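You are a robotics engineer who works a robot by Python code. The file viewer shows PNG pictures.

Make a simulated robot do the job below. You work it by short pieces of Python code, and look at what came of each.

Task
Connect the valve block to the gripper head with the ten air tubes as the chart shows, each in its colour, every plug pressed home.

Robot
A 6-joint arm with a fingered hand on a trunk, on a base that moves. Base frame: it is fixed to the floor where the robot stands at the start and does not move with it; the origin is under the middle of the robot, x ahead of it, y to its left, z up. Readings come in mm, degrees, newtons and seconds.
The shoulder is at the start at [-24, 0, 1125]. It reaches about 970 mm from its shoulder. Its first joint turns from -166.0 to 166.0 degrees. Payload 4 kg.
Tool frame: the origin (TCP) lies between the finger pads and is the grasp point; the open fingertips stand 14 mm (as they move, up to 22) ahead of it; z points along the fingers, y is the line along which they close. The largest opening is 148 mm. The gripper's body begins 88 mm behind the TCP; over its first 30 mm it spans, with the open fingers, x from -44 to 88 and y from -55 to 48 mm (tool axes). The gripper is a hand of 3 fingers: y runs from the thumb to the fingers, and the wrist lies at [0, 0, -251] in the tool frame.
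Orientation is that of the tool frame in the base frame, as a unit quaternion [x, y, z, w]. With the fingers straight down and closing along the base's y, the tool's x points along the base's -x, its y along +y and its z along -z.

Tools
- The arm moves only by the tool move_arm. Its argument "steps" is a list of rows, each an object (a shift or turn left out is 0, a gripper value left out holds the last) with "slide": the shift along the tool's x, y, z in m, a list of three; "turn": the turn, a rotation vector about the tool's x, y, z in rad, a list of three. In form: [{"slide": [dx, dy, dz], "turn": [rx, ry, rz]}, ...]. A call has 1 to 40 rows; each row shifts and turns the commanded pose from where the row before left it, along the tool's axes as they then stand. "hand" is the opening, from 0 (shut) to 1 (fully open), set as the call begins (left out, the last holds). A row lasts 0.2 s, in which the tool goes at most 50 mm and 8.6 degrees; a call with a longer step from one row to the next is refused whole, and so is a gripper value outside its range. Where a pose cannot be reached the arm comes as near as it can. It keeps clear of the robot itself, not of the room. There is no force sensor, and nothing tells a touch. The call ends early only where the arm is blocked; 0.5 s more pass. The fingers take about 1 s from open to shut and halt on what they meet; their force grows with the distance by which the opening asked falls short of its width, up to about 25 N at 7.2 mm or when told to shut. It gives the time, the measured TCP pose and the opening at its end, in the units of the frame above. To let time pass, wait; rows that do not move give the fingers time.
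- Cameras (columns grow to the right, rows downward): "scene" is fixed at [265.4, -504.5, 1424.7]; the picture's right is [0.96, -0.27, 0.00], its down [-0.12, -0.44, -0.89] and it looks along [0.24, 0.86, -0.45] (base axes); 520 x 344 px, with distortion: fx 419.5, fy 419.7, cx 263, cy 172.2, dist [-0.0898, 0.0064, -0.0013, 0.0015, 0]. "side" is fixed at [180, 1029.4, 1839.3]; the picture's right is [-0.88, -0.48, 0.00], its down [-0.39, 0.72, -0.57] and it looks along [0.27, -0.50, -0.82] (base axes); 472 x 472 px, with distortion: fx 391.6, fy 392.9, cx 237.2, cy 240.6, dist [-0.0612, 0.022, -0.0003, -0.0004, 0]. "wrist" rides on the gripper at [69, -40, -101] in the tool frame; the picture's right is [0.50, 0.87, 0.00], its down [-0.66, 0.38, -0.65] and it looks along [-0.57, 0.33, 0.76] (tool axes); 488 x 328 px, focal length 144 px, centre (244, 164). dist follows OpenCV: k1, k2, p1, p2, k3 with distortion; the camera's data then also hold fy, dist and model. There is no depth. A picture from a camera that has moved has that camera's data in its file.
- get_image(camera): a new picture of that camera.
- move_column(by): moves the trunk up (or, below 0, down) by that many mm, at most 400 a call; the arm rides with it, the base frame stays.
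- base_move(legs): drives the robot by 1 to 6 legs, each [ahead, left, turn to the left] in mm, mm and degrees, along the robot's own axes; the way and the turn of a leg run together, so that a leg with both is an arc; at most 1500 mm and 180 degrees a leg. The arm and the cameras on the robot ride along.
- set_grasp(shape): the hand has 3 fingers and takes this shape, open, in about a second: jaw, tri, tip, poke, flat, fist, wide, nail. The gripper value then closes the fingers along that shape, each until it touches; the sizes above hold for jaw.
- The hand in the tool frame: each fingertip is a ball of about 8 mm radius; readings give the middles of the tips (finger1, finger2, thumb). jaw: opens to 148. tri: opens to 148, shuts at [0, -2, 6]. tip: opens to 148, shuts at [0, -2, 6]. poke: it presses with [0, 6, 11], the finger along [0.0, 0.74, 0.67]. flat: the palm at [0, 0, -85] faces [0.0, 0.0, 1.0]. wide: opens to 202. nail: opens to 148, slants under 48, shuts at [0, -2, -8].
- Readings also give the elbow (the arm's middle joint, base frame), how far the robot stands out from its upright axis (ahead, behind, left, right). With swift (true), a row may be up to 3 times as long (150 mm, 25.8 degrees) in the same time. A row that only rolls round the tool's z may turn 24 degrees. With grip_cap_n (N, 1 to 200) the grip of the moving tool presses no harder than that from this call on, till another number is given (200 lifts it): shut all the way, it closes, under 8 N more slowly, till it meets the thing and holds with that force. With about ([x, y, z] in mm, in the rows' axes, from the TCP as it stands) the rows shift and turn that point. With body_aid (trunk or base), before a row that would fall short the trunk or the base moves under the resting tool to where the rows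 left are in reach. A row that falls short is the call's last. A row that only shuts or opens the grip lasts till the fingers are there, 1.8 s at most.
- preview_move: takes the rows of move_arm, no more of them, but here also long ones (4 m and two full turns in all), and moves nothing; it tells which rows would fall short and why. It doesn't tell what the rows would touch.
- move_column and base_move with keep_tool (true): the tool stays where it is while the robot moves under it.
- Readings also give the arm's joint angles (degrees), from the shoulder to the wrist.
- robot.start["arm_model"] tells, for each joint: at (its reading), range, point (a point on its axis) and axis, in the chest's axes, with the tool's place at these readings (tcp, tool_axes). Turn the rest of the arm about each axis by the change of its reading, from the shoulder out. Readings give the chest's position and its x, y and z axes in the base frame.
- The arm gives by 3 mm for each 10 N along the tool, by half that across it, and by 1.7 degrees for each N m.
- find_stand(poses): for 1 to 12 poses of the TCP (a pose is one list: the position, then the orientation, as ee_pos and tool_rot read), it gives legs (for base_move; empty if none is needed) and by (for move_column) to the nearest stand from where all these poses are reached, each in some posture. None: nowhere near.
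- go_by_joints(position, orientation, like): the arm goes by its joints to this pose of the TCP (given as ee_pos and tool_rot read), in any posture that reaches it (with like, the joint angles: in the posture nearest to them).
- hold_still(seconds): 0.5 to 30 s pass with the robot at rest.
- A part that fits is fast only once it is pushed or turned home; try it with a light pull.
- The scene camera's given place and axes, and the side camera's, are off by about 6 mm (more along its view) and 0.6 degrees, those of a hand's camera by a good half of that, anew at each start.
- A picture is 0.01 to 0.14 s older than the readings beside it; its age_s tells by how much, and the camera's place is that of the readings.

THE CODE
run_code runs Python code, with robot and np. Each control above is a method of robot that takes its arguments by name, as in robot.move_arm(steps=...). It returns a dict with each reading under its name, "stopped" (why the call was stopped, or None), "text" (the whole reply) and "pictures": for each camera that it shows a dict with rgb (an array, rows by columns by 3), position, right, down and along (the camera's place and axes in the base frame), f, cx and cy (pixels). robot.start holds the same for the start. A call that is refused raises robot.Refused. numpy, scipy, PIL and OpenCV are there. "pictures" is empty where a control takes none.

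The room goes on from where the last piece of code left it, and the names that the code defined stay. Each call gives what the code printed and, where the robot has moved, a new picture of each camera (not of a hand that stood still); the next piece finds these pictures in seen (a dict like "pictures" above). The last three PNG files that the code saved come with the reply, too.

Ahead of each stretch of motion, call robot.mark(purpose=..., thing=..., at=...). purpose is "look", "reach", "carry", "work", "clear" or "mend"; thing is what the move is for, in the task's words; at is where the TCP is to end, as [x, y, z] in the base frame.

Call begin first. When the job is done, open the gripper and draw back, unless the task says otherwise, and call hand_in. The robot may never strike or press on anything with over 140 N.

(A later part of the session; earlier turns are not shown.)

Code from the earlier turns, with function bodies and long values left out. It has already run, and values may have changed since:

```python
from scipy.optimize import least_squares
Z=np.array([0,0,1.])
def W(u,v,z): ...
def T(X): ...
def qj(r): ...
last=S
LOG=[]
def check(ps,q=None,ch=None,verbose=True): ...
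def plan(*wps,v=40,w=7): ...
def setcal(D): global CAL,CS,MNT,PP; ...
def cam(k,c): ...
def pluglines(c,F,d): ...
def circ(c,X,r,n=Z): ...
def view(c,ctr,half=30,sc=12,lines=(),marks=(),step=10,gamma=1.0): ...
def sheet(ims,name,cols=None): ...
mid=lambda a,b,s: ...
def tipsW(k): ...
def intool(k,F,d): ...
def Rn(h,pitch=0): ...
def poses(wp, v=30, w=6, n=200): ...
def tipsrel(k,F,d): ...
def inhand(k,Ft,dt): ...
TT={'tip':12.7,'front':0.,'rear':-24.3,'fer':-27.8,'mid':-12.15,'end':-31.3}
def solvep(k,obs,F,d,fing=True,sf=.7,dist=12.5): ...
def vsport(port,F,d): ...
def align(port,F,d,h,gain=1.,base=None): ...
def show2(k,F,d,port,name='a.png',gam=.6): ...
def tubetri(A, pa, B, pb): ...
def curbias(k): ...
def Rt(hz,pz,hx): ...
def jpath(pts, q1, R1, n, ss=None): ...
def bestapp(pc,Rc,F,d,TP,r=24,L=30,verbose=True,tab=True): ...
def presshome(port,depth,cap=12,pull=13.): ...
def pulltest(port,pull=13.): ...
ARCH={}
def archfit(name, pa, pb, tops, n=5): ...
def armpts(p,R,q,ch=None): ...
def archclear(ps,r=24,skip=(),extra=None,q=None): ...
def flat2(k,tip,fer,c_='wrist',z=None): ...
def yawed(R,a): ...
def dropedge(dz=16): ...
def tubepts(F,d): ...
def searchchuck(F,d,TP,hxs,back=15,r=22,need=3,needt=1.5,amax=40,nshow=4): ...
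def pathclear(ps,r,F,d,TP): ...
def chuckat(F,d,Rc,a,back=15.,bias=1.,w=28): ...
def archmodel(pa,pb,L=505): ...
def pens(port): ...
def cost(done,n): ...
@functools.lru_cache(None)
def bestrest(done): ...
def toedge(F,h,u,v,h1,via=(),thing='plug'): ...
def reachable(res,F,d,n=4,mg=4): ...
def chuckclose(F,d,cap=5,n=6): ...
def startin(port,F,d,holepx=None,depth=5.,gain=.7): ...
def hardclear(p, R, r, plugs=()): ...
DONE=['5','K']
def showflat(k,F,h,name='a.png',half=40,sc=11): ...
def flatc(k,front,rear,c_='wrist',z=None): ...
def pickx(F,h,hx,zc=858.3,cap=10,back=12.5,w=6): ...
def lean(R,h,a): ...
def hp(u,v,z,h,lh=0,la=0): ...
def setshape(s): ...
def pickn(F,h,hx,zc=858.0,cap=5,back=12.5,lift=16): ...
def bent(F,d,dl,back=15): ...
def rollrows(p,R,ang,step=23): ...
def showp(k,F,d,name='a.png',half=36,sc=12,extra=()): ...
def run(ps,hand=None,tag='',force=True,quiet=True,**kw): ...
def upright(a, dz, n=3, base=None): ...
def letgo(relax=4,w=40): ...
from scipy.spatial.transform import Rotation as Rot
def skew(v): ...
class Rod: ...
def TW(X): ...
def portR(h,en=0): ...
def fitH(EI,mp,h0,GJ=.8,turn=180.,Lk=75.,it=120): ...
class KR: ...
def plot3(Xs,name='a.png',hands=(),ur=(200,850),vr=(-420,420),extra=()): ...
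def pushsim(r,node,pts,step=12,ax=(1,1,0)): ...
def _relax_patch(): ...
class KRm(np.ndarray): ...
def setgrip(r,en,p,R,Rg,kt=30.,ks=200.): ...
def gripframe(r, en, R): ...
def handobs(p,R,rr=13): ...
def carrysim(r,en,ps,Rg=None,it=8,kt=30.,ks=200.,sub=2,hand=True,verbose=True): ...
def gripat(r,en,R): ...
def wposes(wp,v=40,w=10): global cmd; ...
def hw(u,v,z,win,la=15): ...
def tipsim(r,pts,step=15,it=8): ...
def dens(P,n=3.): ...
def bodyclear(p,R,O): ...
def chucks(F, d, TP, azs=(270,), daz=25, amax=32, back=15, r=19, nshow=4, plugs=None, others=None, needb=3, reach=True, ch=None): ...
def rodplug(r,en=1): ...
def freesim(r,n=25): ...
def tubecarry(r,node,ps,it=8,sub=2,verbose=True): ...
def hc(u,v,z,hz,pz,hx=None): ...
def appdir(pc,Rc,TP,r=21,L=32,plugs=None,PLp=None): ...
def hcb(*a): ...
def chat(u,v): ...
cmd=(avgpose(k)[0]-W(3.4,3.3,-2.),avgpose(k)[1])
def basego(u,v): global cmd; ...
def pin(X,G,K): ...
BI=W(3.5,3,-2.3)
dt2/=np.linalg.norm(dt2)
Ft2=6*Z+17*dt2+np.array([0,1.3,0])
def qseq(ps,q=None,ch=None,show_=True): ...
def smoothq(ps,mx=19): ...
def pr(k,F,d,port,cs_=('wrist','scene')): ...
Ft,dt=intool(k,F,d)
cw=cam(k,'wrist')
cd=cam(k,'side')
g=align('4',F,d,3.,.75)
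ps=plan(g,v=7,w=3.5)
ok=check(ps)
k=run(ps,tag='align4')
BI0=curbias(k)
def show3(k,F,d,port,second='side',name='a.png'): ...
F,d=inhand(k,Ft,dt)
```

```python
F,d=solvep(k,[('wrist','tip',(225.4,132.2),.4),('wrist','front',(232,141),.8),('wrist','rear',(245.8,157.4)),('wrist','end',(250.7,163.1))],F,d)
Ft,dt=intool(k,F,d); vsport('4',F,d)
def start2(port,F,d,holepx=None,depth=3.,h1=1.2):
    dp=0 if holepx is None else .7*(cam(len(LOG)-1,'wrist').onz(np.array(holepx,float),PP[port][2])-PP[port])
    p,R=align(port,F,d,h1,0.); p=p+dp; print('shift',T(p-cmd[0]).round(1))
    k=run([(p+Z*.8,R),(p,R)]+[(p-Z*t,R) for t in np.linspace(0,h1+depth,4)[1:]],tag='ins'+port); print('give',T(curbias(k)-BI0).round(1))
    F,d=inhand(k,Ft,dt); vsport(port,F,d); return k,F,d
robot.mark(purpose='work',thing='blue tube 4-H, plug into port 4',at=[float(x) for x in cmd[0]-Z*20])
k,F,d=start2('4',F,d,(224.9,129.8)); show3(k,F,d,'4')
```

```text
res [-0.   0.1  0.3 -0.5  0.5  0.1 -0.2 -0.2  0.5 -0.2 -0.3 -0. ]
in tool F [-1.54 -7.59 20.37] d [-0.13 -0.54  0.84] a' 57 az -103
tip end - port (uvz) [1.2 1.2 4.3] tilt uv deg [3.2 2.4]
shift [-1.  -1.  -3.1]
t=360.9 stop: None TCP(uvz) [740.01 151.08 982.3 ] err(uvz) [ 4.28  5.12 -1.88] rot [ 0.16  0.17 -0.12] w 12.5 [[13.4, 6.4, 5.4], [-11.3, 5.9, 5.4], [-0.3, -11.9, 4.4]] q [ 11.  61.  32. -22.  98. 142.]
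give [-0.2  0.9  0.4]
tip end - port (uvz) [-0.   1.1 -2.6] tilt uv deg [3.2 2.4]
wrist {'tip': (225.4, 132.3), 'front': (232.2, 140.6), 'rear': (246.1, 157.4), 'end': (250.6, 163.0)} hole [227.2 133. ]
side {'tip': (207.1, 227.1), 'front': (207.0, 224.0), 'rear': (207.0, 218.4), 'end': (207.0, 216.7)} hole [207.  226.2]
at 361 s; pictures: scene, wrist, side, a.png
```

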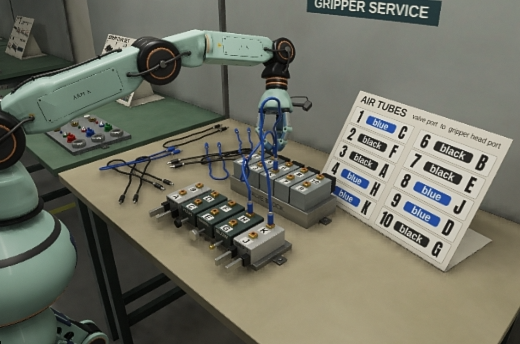

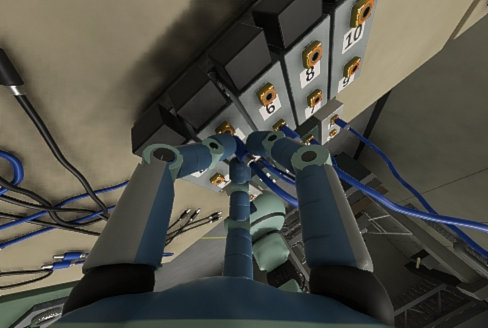

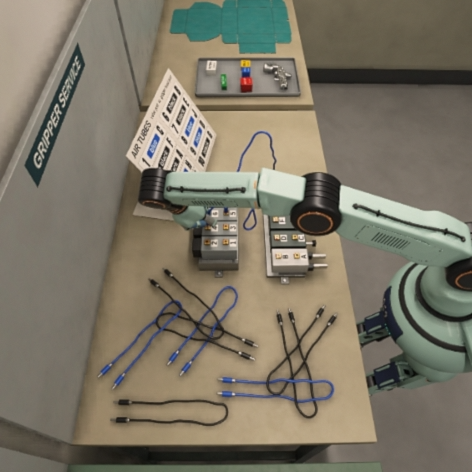

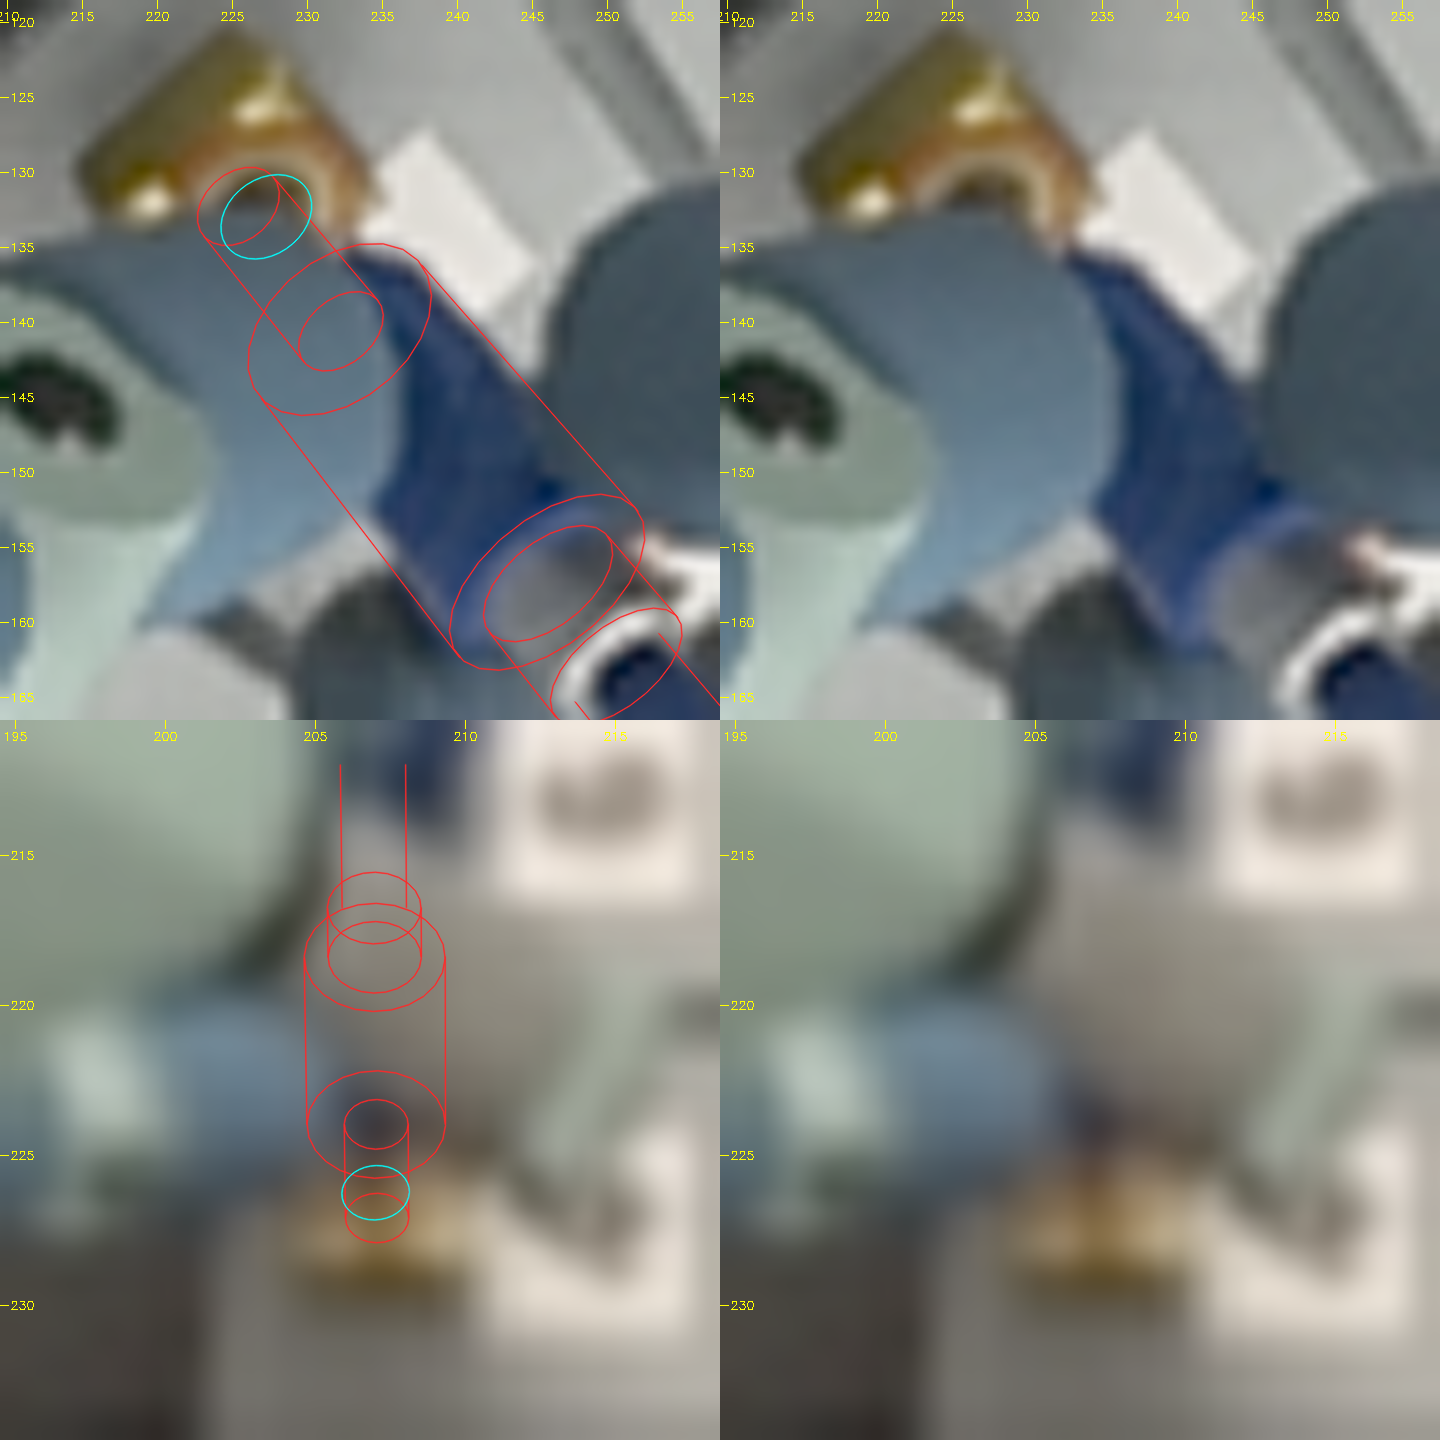

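```python
p,R=cmd
ps=[(p-Z*2+W(0,-.6,0),R),(p-Z*4+W(-.4,-1,0),R)]; ps+=upright(14,5,5,base=ps[-1])
k=run(ps,tag='ins4',grip_cap_n=6); print('give',T(curbias(k)-BI0).round(1)); print(T(tipsW(k)-PP['4']).round(1)); kA=k
def homeview(ks,port,second='scene',name='a.png'):
    ims=[]
    for c_,h,s_ in (('wrist',26,12),(second,14,22)):
        for kk in ks:
            cc=cam(kk,c_); ims.append(view(cc,cc.proj(PP[port]+Z*14),h,s_,pluglines(cc,PP[port],-Z),gamma=.6,step=5))
    sheet(ims,name,len(ks))
homeview([k-1,k],'4','side')
```

```text
t=362.8 stop: None TCP(uvz) [737.82 149.44 977.8 ] err(uvz) [3.51 5.38 2.07] rot [-0.22 -0.07 -0.08] w 12.3 [[12.9, 8.1, 5.1], [-9.8, 8.2, 5.4], [-0.3, -10.0, 5.1]] q [ 15.  50.  52. -11.  79. 140.]
give [-0.9  0.9  4.9]
[[ -2.6 -14.9  27. ]
 [-13.4   5.1  25.2]
 [  6.8   4.7  21.4]]
at 363 s; pictures: scene, wrist, side, a.png
```

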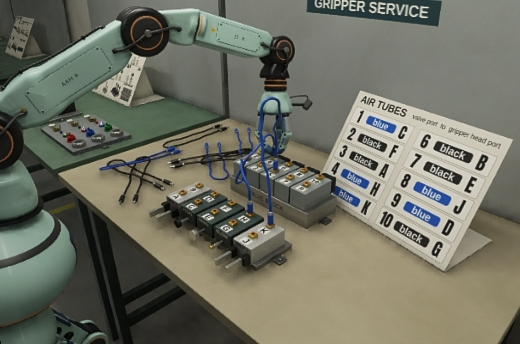

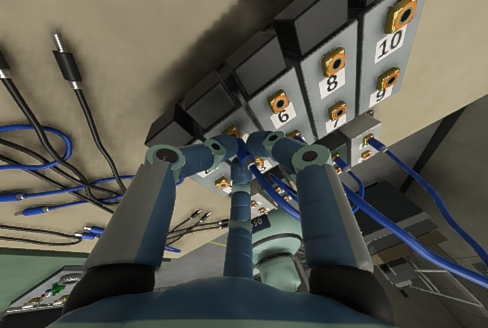

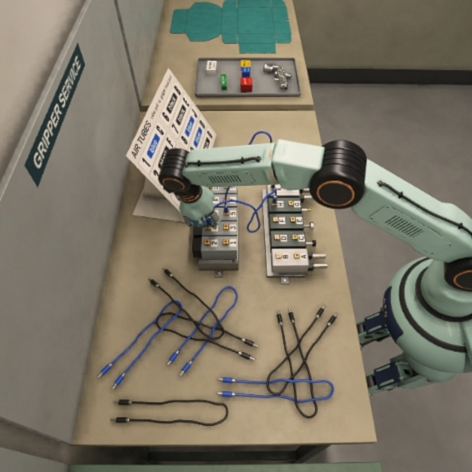

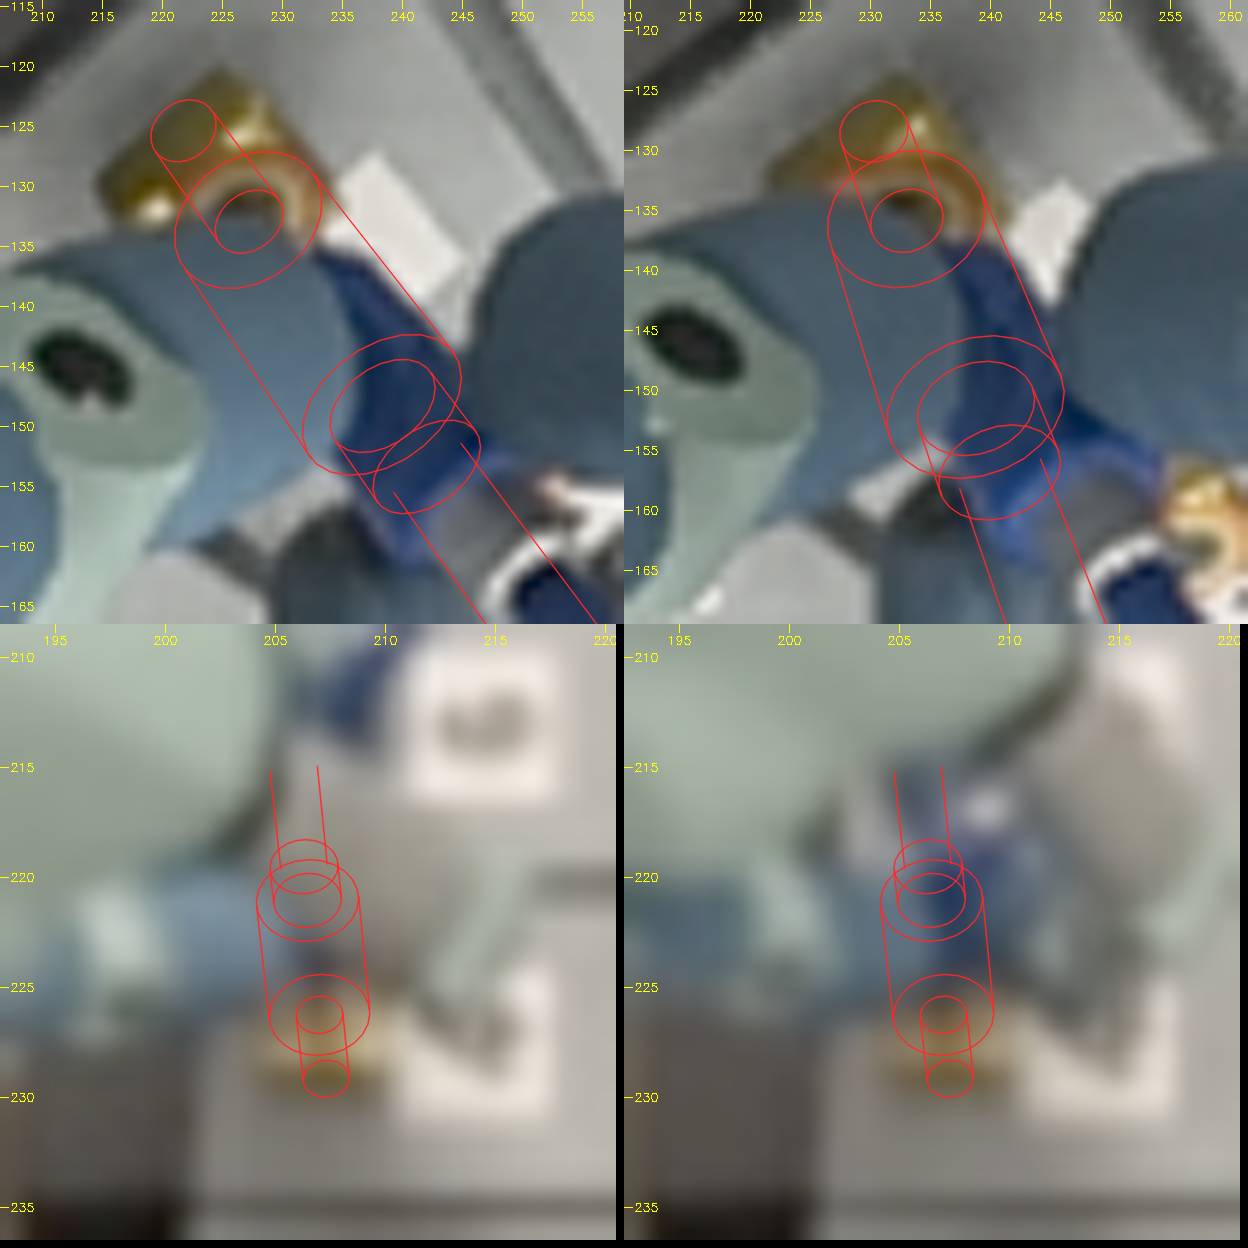

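```python
def inport(k,port,obs,dep=5.):
    # plug with its tip in the port: depth and lean from hand-camera pixels
    cc=cam(k,'wrist'); t=tipsW(k)
    def Fd(x):
        dd=W(x[1]/30,x[2]/30,-1); dd/=np.linalg.norm(dd); return PP[port]+dd*(x[0]-14),dd
    def f(x):
        F_,d_=Fd(x); q=t-F_; ds=np.linalg.norm(q-np.outer(q@d_,d_),axis=1)
        return np.r_[np.concatenate([(cc.proj(F_+TT[n]*d_)-px)/.6 for n,px in obs]),(ds-ds.mean())/.8]
    s_=least_squares(f,[dep,0,0]); F_,d_=Fd(s_.x); G=t.mean(0); ax=F_+((G-F_)@d_)*d_; off=(ax-PP[port])*[1,1,0]
    print('depth %.1f'%s_.x[0],'axis offset at grip (uv)',T(off)[:2].round(1),'res',s_.fun.round(1)); return s_.x[0],off
dep,off=inport(k,'4',[('front',(235.6,143)),('rear',(247.3,160)),('end',(251.8,166))])
```

```text
depth 4.1 axis offset at grip (uv) [-3.6 -2.2] res [ 2.1 -1.4  0.7  0.1 -0.8  0.1  0.4 -0.  -0.3]
at 363 s; pictures: none, as the robot has not moved
```

```python
p,R=cmd; p1=p-off*1.1
k=run([(p+Z*2-off*.4,R),(p1+Z*2.5,R),(p1+Z*1,R),(p1-Z*2,R),(p1-Z*5,R)],tag='ins4',grip_cap_n=8); print('give',T(curbias(k)-BI0).round(1)); print(T(tipsW(k)-PP['4']).round(1))
homeview([k-1,k],'4','side')
```

```text
t=364.1 stop: None TCP(uvz) [742.58 150.56 973.6 ] err(uvz) [4.25 4.02 2.87] rot [-0.14 -0.01 -0.2 ] w 13.0 [[12.2, 7.9, 5.8], [-10.1, 6.9, 4.5], [-0.2, -9.7, 4.1]] q [ 15.  51.  51. -11.  80. 140.]
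give [-0.5  0.2  5.6]
[[  1.5 -12.6  21.9]
 [ -7.8   7.8  21.4]
 [ 11.2   6.3  18.2]]
at 364 s; pictures: scene, wrist, side, a.png
```

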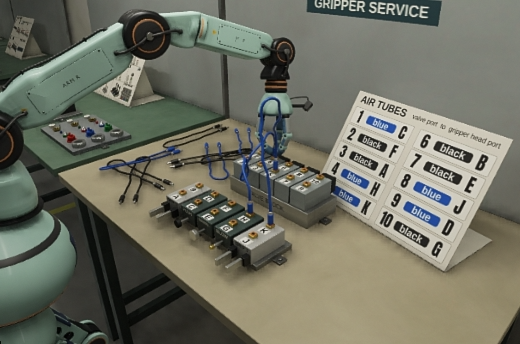

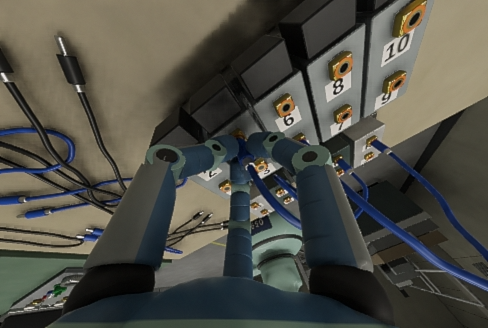

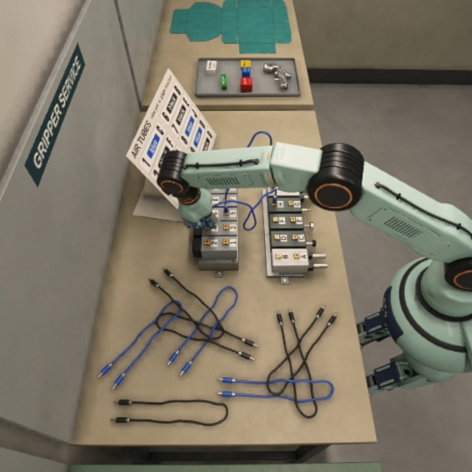

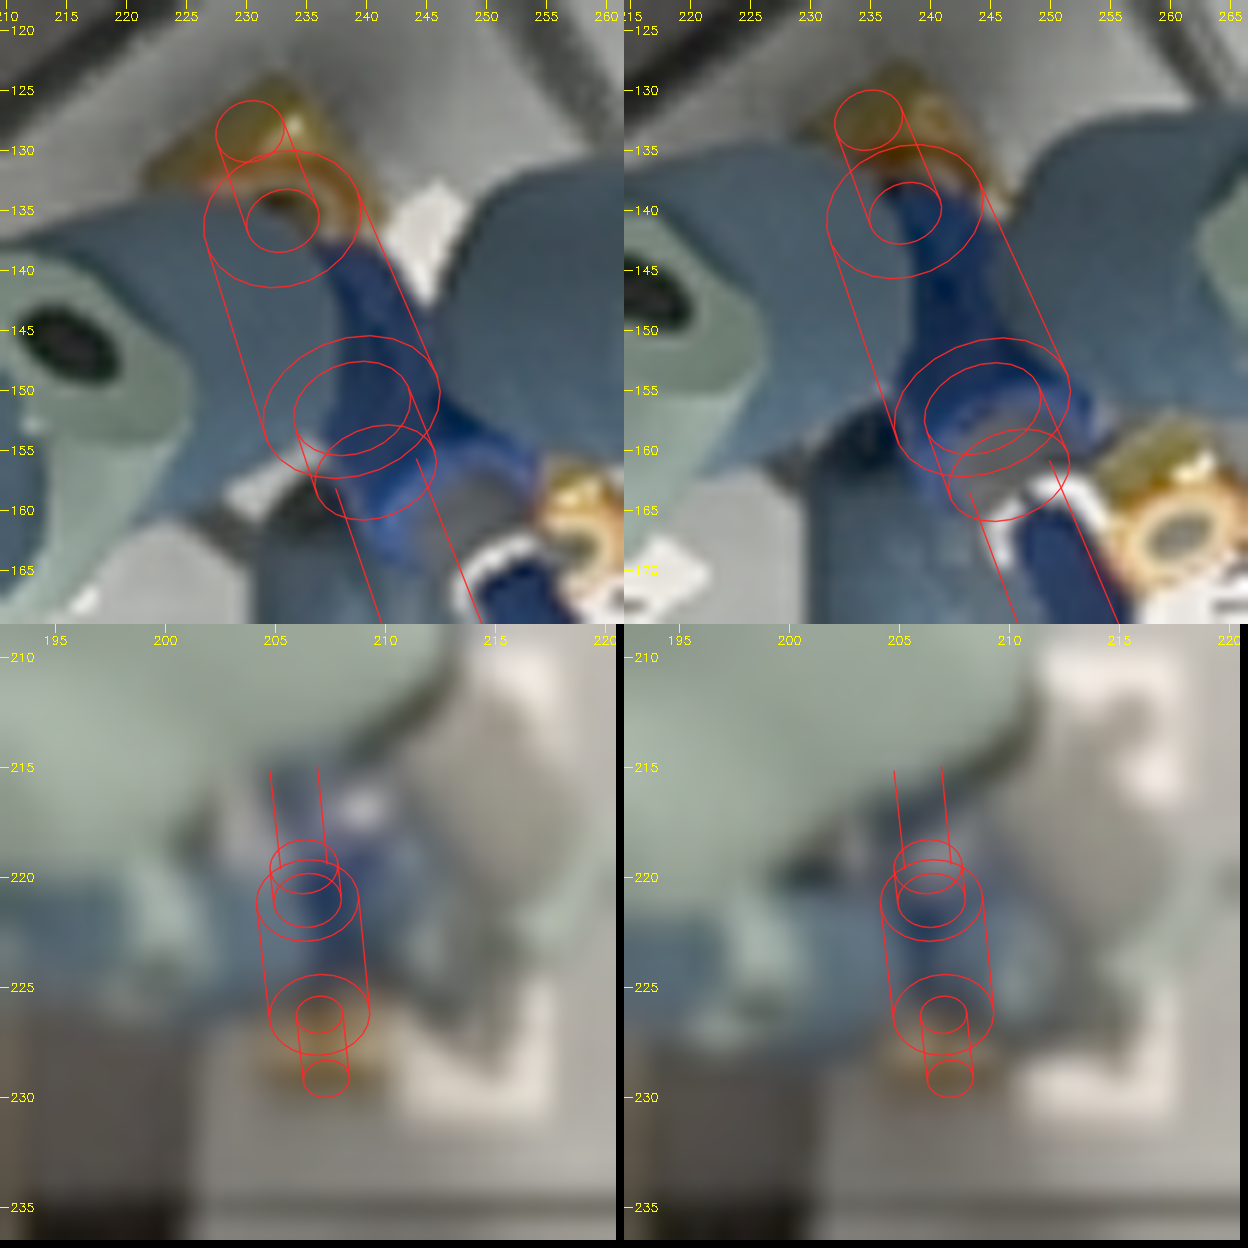

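```python
kp=presshome('4',7.5); print(T(tipsW(kp)-PP['4']).round(1))
gv=T(curbias(kp)-BI0)[2]
k=pulltest('4',gv+4.5); print(T(tipsW(k)-PP['4']).round(1))
homeview([kp,k],'4','side')
```

```text
t=365.4 stop: None TCP(uvz) [742.67 150.51 966.7 ] err(uvz) [4.34 3.97 3.47] rot [-0.14 -0.01 -0.2 ] w 13.2 [[12.0, 7.8, 3.7], [-10.1, 6.9, 4.5], [-0.6, -9.3, 3.5]] q [ 15.  51.  51. -11.  79. 140.]
press give [-0.1  0.7  6.4]
[[  2.3 -11.4  17.2]
 [ -7.4   8.4  14.7]
 [ 11.2   7.2  12.2]]
t=366.6 stop: None TCP(uvz) [741.56 150.78 969.9 ] err(uvz) [ 3.23  4.25 -4.25] rot [ 0.02 -0.01 -0.22] w 11.7 [[12.2, 6.7, 4.7], [-10.2, 5.4, 4.7], [1.1, -9.8, 4.2]] q [ 15.  51.  51. -11.  79. 140.]
pull give [-0.8 -0.4 -2. ]
[[  2.4 -12.4  18.4]
 [ -6.9   7.9  16.6]
 [ 11.6   4.7  13.9]]
at 367 s; pictures: scene, wrist, side, a.png
```

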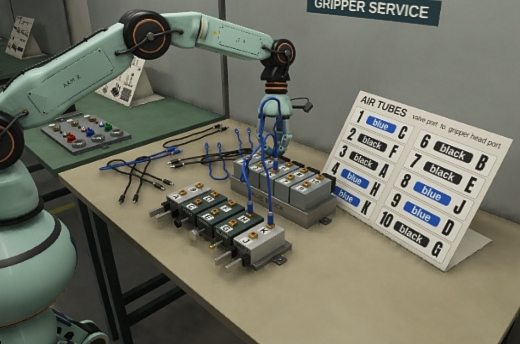

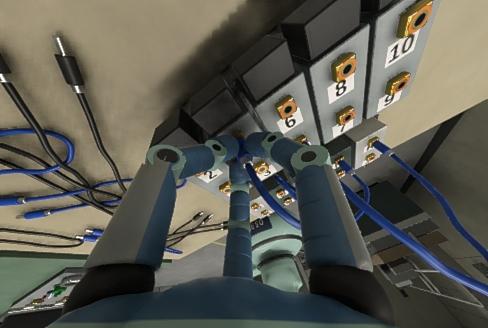

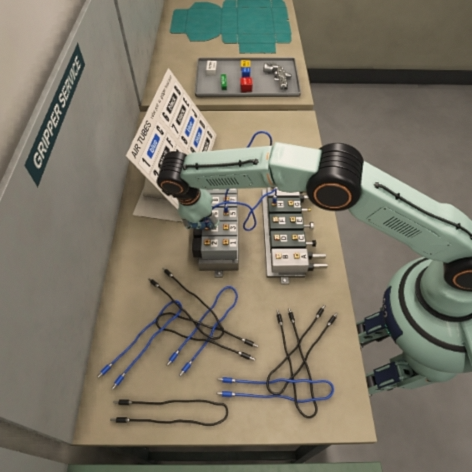

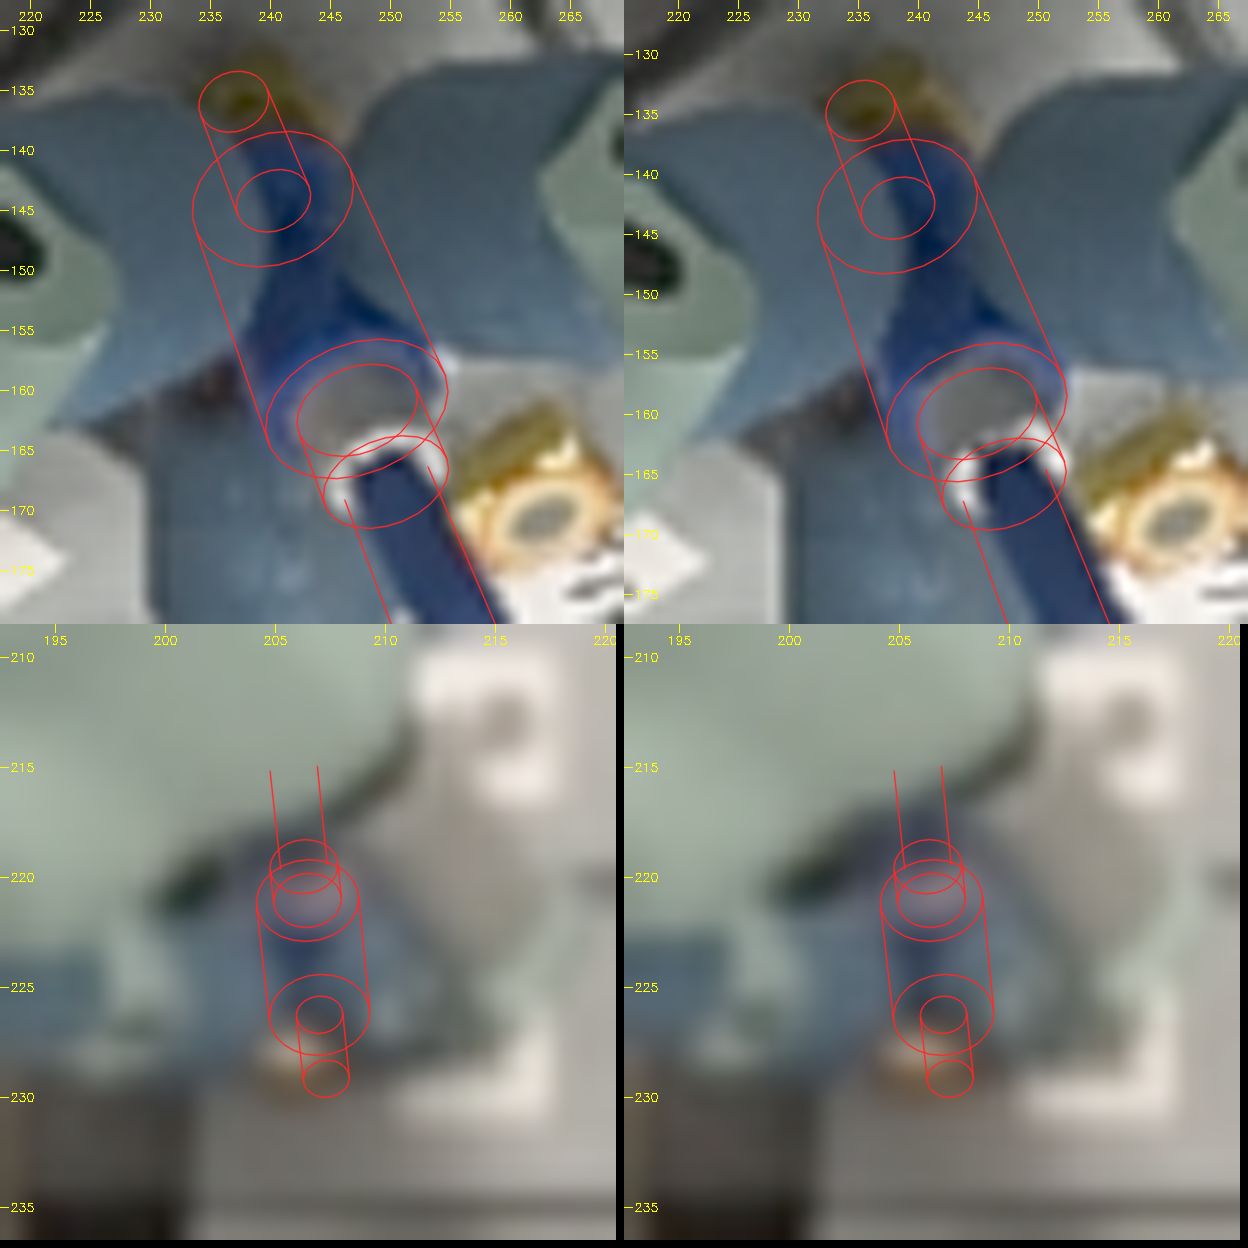

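```python
DONE.append('4')
robot.mark(purpose='clear',thing='plug in port 4',at=[float(x) for x in W(690,290,1060)])
letgo(2,40)
p,R=cmd
ps=poses([(p-R[:,2]*30,R),(p-R[:,2]*62+W(8,22,0),R),(W(690,290,1065),Rt(210,-86,-40))],v=38,w=7)
k=run(ps,tag='up4'); k4=k
cs=cam(k,'scene'); cw=cam(k,'wrist'); cd=cam(k,'side')
sheet([view(cs,(262,160),70,6),view(cd,(245,180),70,6)],'a.png',2)
sheet([view(cd,(285,365),62,8,gamma=.8),view(cd,(195,335),62,8,gamma=.8)],'b.png',2)
```

```text
t=367.2 stop: None TCP(uvz) [741.65 150.73 969.6 ] err(uvz) [ 3.32  4.2  -2.55] rot [-0.06 -0.09 -0.21] w 11.7 [[12.2, 6.7, 4.7], [-10.2, 5.4, 4.7], [1.1, -9.8, 4.2]] q [ 15.  51.  51. -11.  79. 140.]
t=368.6 stop: None TCP(uvz) [742.76 151.49 971.3 ] err(uvz) [ 4.43  4.95 -0.85] rot [-0.06 -0.08 -0.1 ] w 39.1 [[23.7, 14.3, 6.4], [-24.2, 14.6, 6.6], [0.0, -27.5, 6.4]] q [ 15.  51.  51. -11.  80. 140.]
t=370.7 stop: None TCP(uvz) [ 694.17  293.77 1063.6 ] err(uvz) [ 4.17  3.77 -1.4 ] rot [-0.23 -0.25  0.03] w 39.1 [[23.7, 14.3, 6.4], [-24.2, 14.6, 6.6], [0.0, -27.5, 6.4]] q [  7.  27.  79.  -2.  70. 124.]
at 371 s; pictures: scene, wrist, side, a.png, b.png
```

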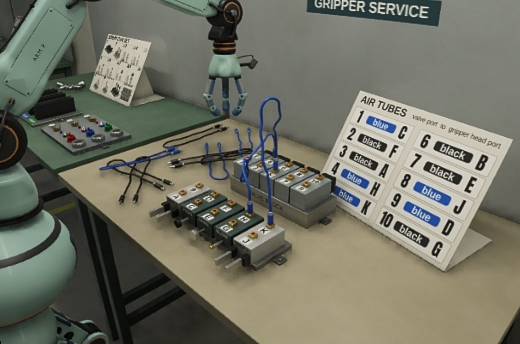

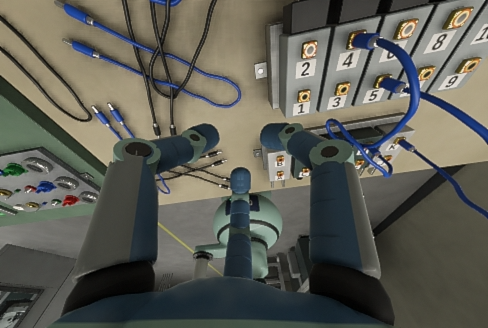

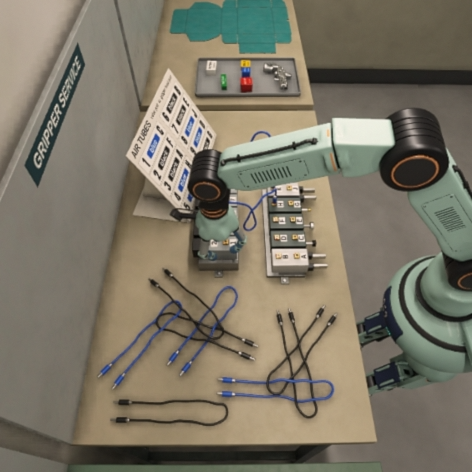

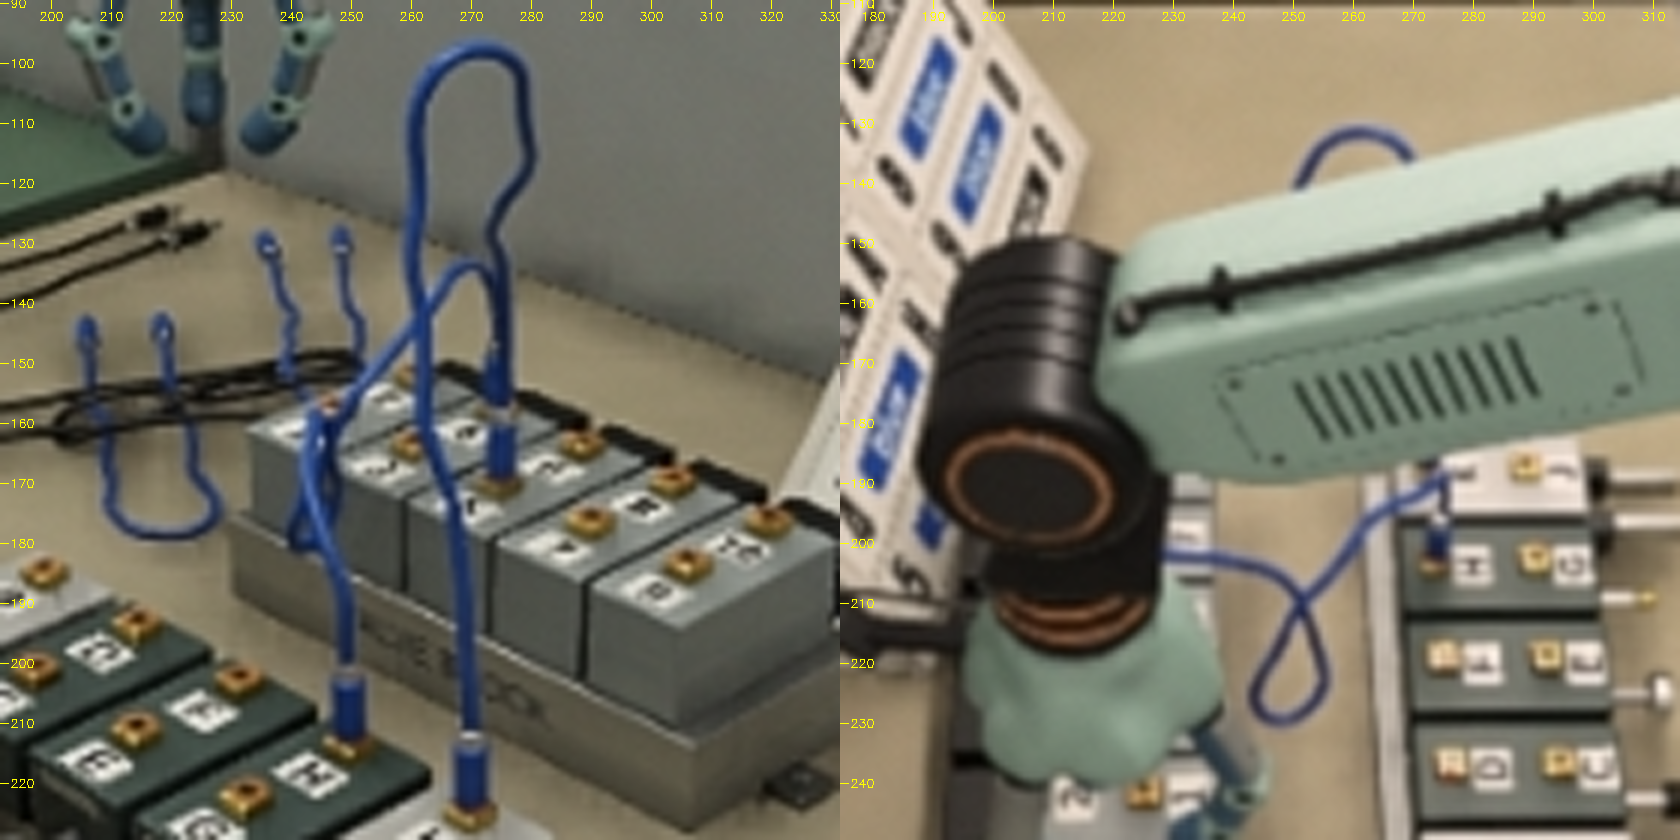

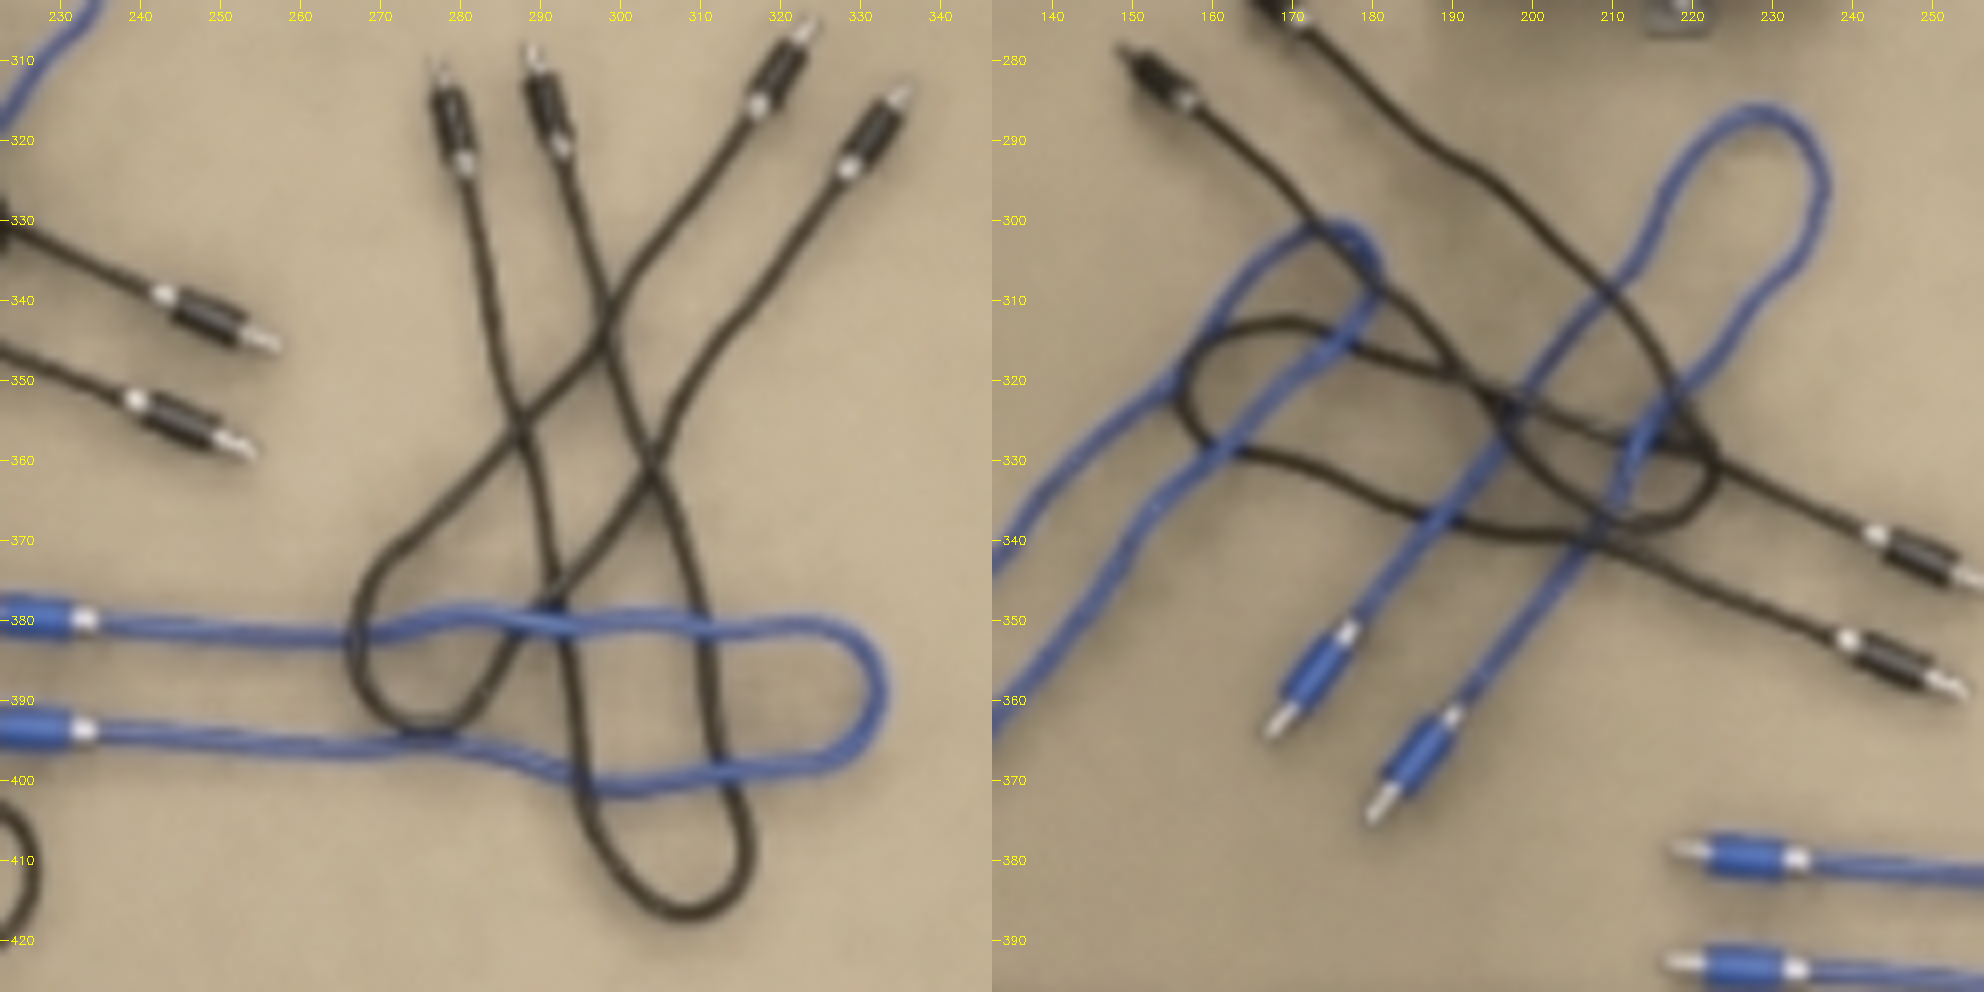

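```python
P1=tubetri(cs,[(249,195),(247,183),(244,173),(243,165),(244,159)],cd,[(274,196),(275,190),(273,190),(268,193),(262,197),(258,203),(252,209)])
P2=tubetri(cs,[(249,157),(256,149),(263,140),(268,134)],cw,[(335,122),(345,135),(360,150),(372,150),(390,142),(408,125),(416,100),(412,72),(400,53),(385,43)])
P3=tubetri(cs,[(247,165),(246,173),(243,180),(241,175)],cd,[(252,210),(255,218),(255,226),(250,230),(245,228),(244,223),(248,215)])
ims=[]
for kk in range(len(LOG)-32,len(LOG)):
    if 'wrist' in LOG[kk]['pics'] and LOG[kk]['tag'] in ('base','slide'):
        c_=cam(kk,'wrist'); x=c_.proj(W(550,555,856)); print(kk,LOG[kk]['tag'],x.round()); ims.append(view(c_,x,36,9,gamma=.7))
ims.append(view(cs,cs.proj(W(550,555,856)),27,12,gamma=.7))
sheet(ims[-4:],'a.png',2)
```

```text
(249, 195) [540.  36. 956.] 0.1
(247, 183) [541.  43. 984.] 0.1
(244, 173) [ 547.   59. 1001.] 0.0
(243, 165) [ 559.   75. 1011.] 0.1
(244, 159) [ 579.   93. 1014.] 0.0
(249, 157) [ 614.  114. 1001.] 0.1
(256, 149) [ 637.  113. 1015.] 0.1
(263, 140) [ 667.  120. 1027.] 0.4
(268, 134) [ 697.  132. 1032.] 0.3
(247, 165) [628. 137. 966.] 0.0
(246, 173) [630. 145. 940.] 0.0
(243, 180) [600. 123. 939.] 0.1
(241, 175) [601. 131. 950.] 0.0
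156 base [135. 144.]
157 slide [127. 159.]
158 base [165. 165.]
at 371 s; pictures: a.png
```

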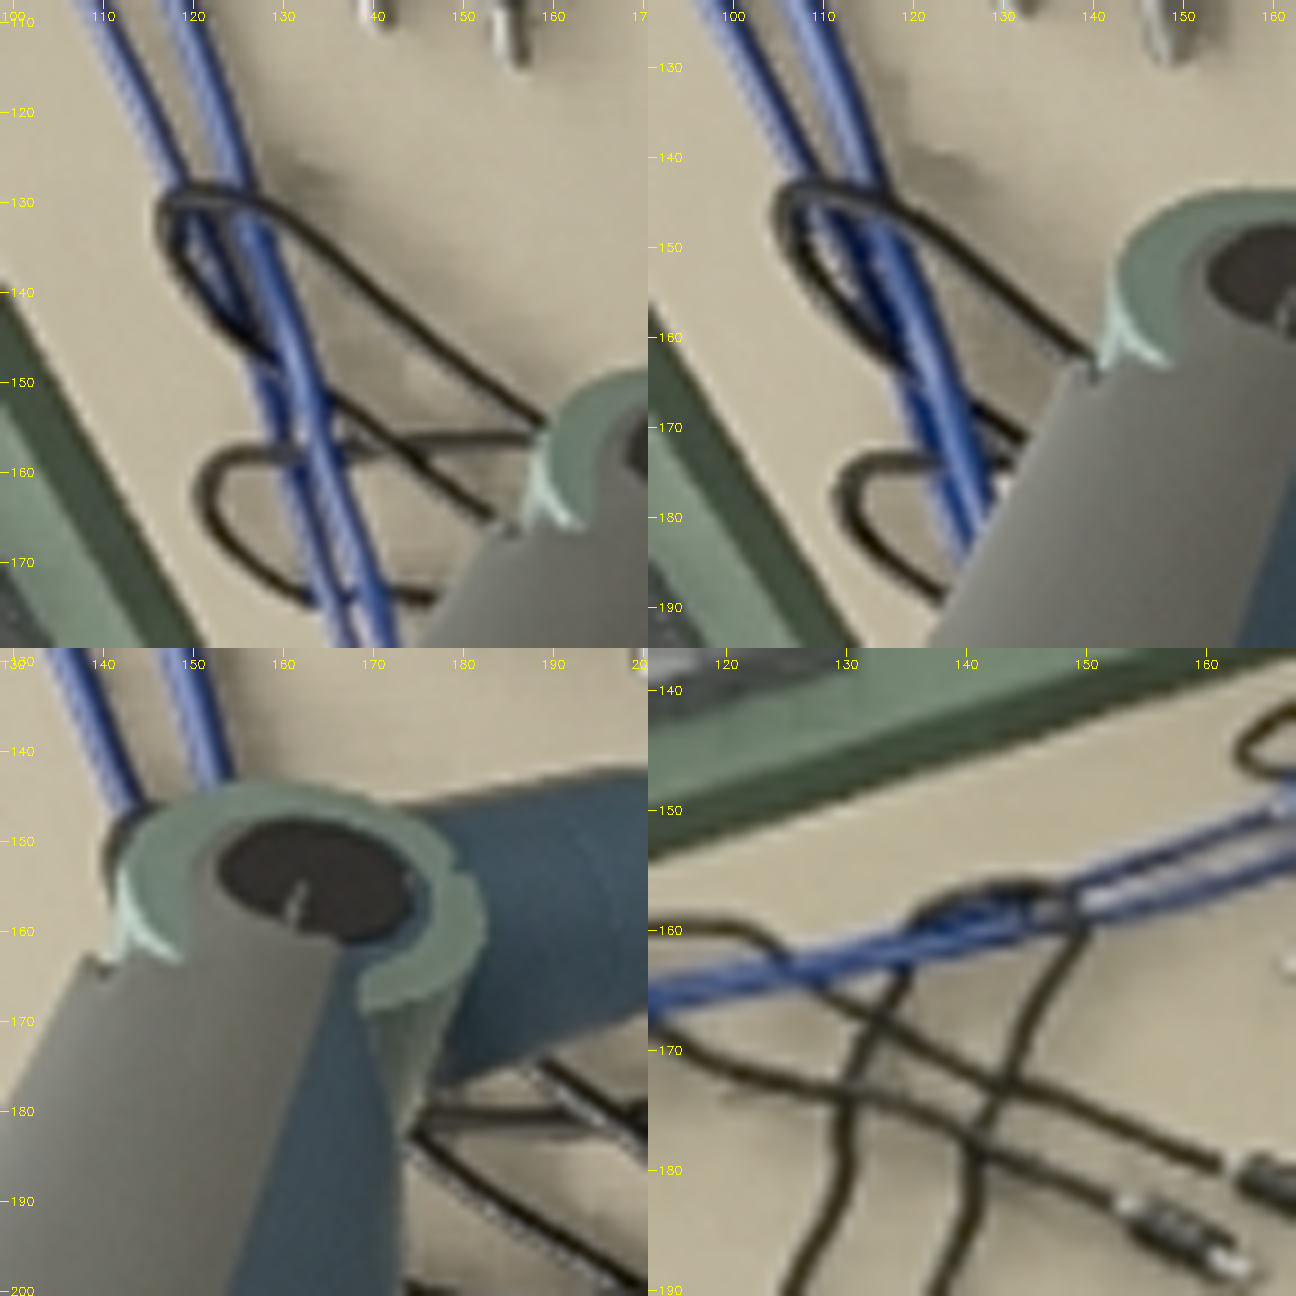

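```python
def addarch(name,pa,pb,pts):
    P=np.vstack([T(PP[pa]),T(PP[pa])+[0,0,31],np.array(pts,float),T(PP[pb])+[0,0,31],T(PP[pb])]); ARCH[name]=TW(dens(P,5)); print(name,'length',round(np.linalg.norm(np.diff(ARCH[name],axis=0),axis=1).sum()-62))
addarch('4H','H','4',[(541,43,984),(547,59,1001),(559,75,1011),(579,93,1014),(610,115,995),(628,137,966),(630,145,940),(615,138,928),(600,123,939),(601,120,970),(614,114,1001),(637,113,1015),(667,120,1027),(697,132,1032),(728,144,1012)])
addarch('5K','K','5',[(540,-25,1000),(543,-9,1043),(550,6,1083),(559,17,1122),(566,20,1160),(590,28,1185),(618,36,1165),(640,41,1113),(658,74,1074),(684,93,1025)])
def qpose(p,R): return [float(x) for x in p]+[float(x) for x in Rot.from_matrix(R).as_quat()]
for u,v in ((853,241),(933,600),(950,550),(990,522)):
    r=robot.find_stand(poses=[qpose(W(u,v,850),Rn(0))]); print(u,v,r['text'][:200].replace('\n',' | '))
print(robot.start['text'][:1500])
print(last['chest position'],last['chest axes'],last['robot x, y, heading'],last['stands out'])
```

```text
4H length 505
5K length 512
853 241 legs: [[150.0, -75.0, 0.0]] | by: -200.0
933 600 legs: [[225.0, -75.0, 0.0], [0.0, 0.0, 15.0]] | by: -200.0
950 550 legs: [[225.0, -75.0, 0.0], [0.0, 0.0, 15.0]] | by: -200.0
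990 522 legs: None | by: None
time: 0.0
ee_pos: [344.7, -11.3, 1222.8]
tool_rot: [0.001, 1.0, 0.0, 0.001]
grip_width: 148.0
shape: jaw
fingertips: [[70.6, 41.1, 5.4], [-71.1, 40.7, 6.8], [-0.4, -82.1, 5.6]]
joint angles: [2.0, -9.8, 0.0, 103.1, 0.3, 79.1, -92.0]
elbow: [-0.1, 1.7, 1501.6]
trunk travel left (down, up): [-275.0, 42.0]
robot x, y, heading: [1.8, -0.2, 0.0]
stands out: [428.0, 278.0, 364.0, 260.0]
chest position: [-53.8, 0.1, 1128.4]
chest axes: [[0.9912, 0.0, -0.1322], [0.0, 1.0, 0.0], [0.1322, 0.0, 0.9912]]
[-85.9, 373.2, 1129.8] [[0.8654, 0.4833, -0.1323], [-0.4876, 0.873, 0.0], [0.1155, 0.0645, 0.9912]] [-37.1, 403.8, 29.2] [648.0, 278.0, 364.0, 260.0]
at 371 s; pictures: scene, wrist, side
```

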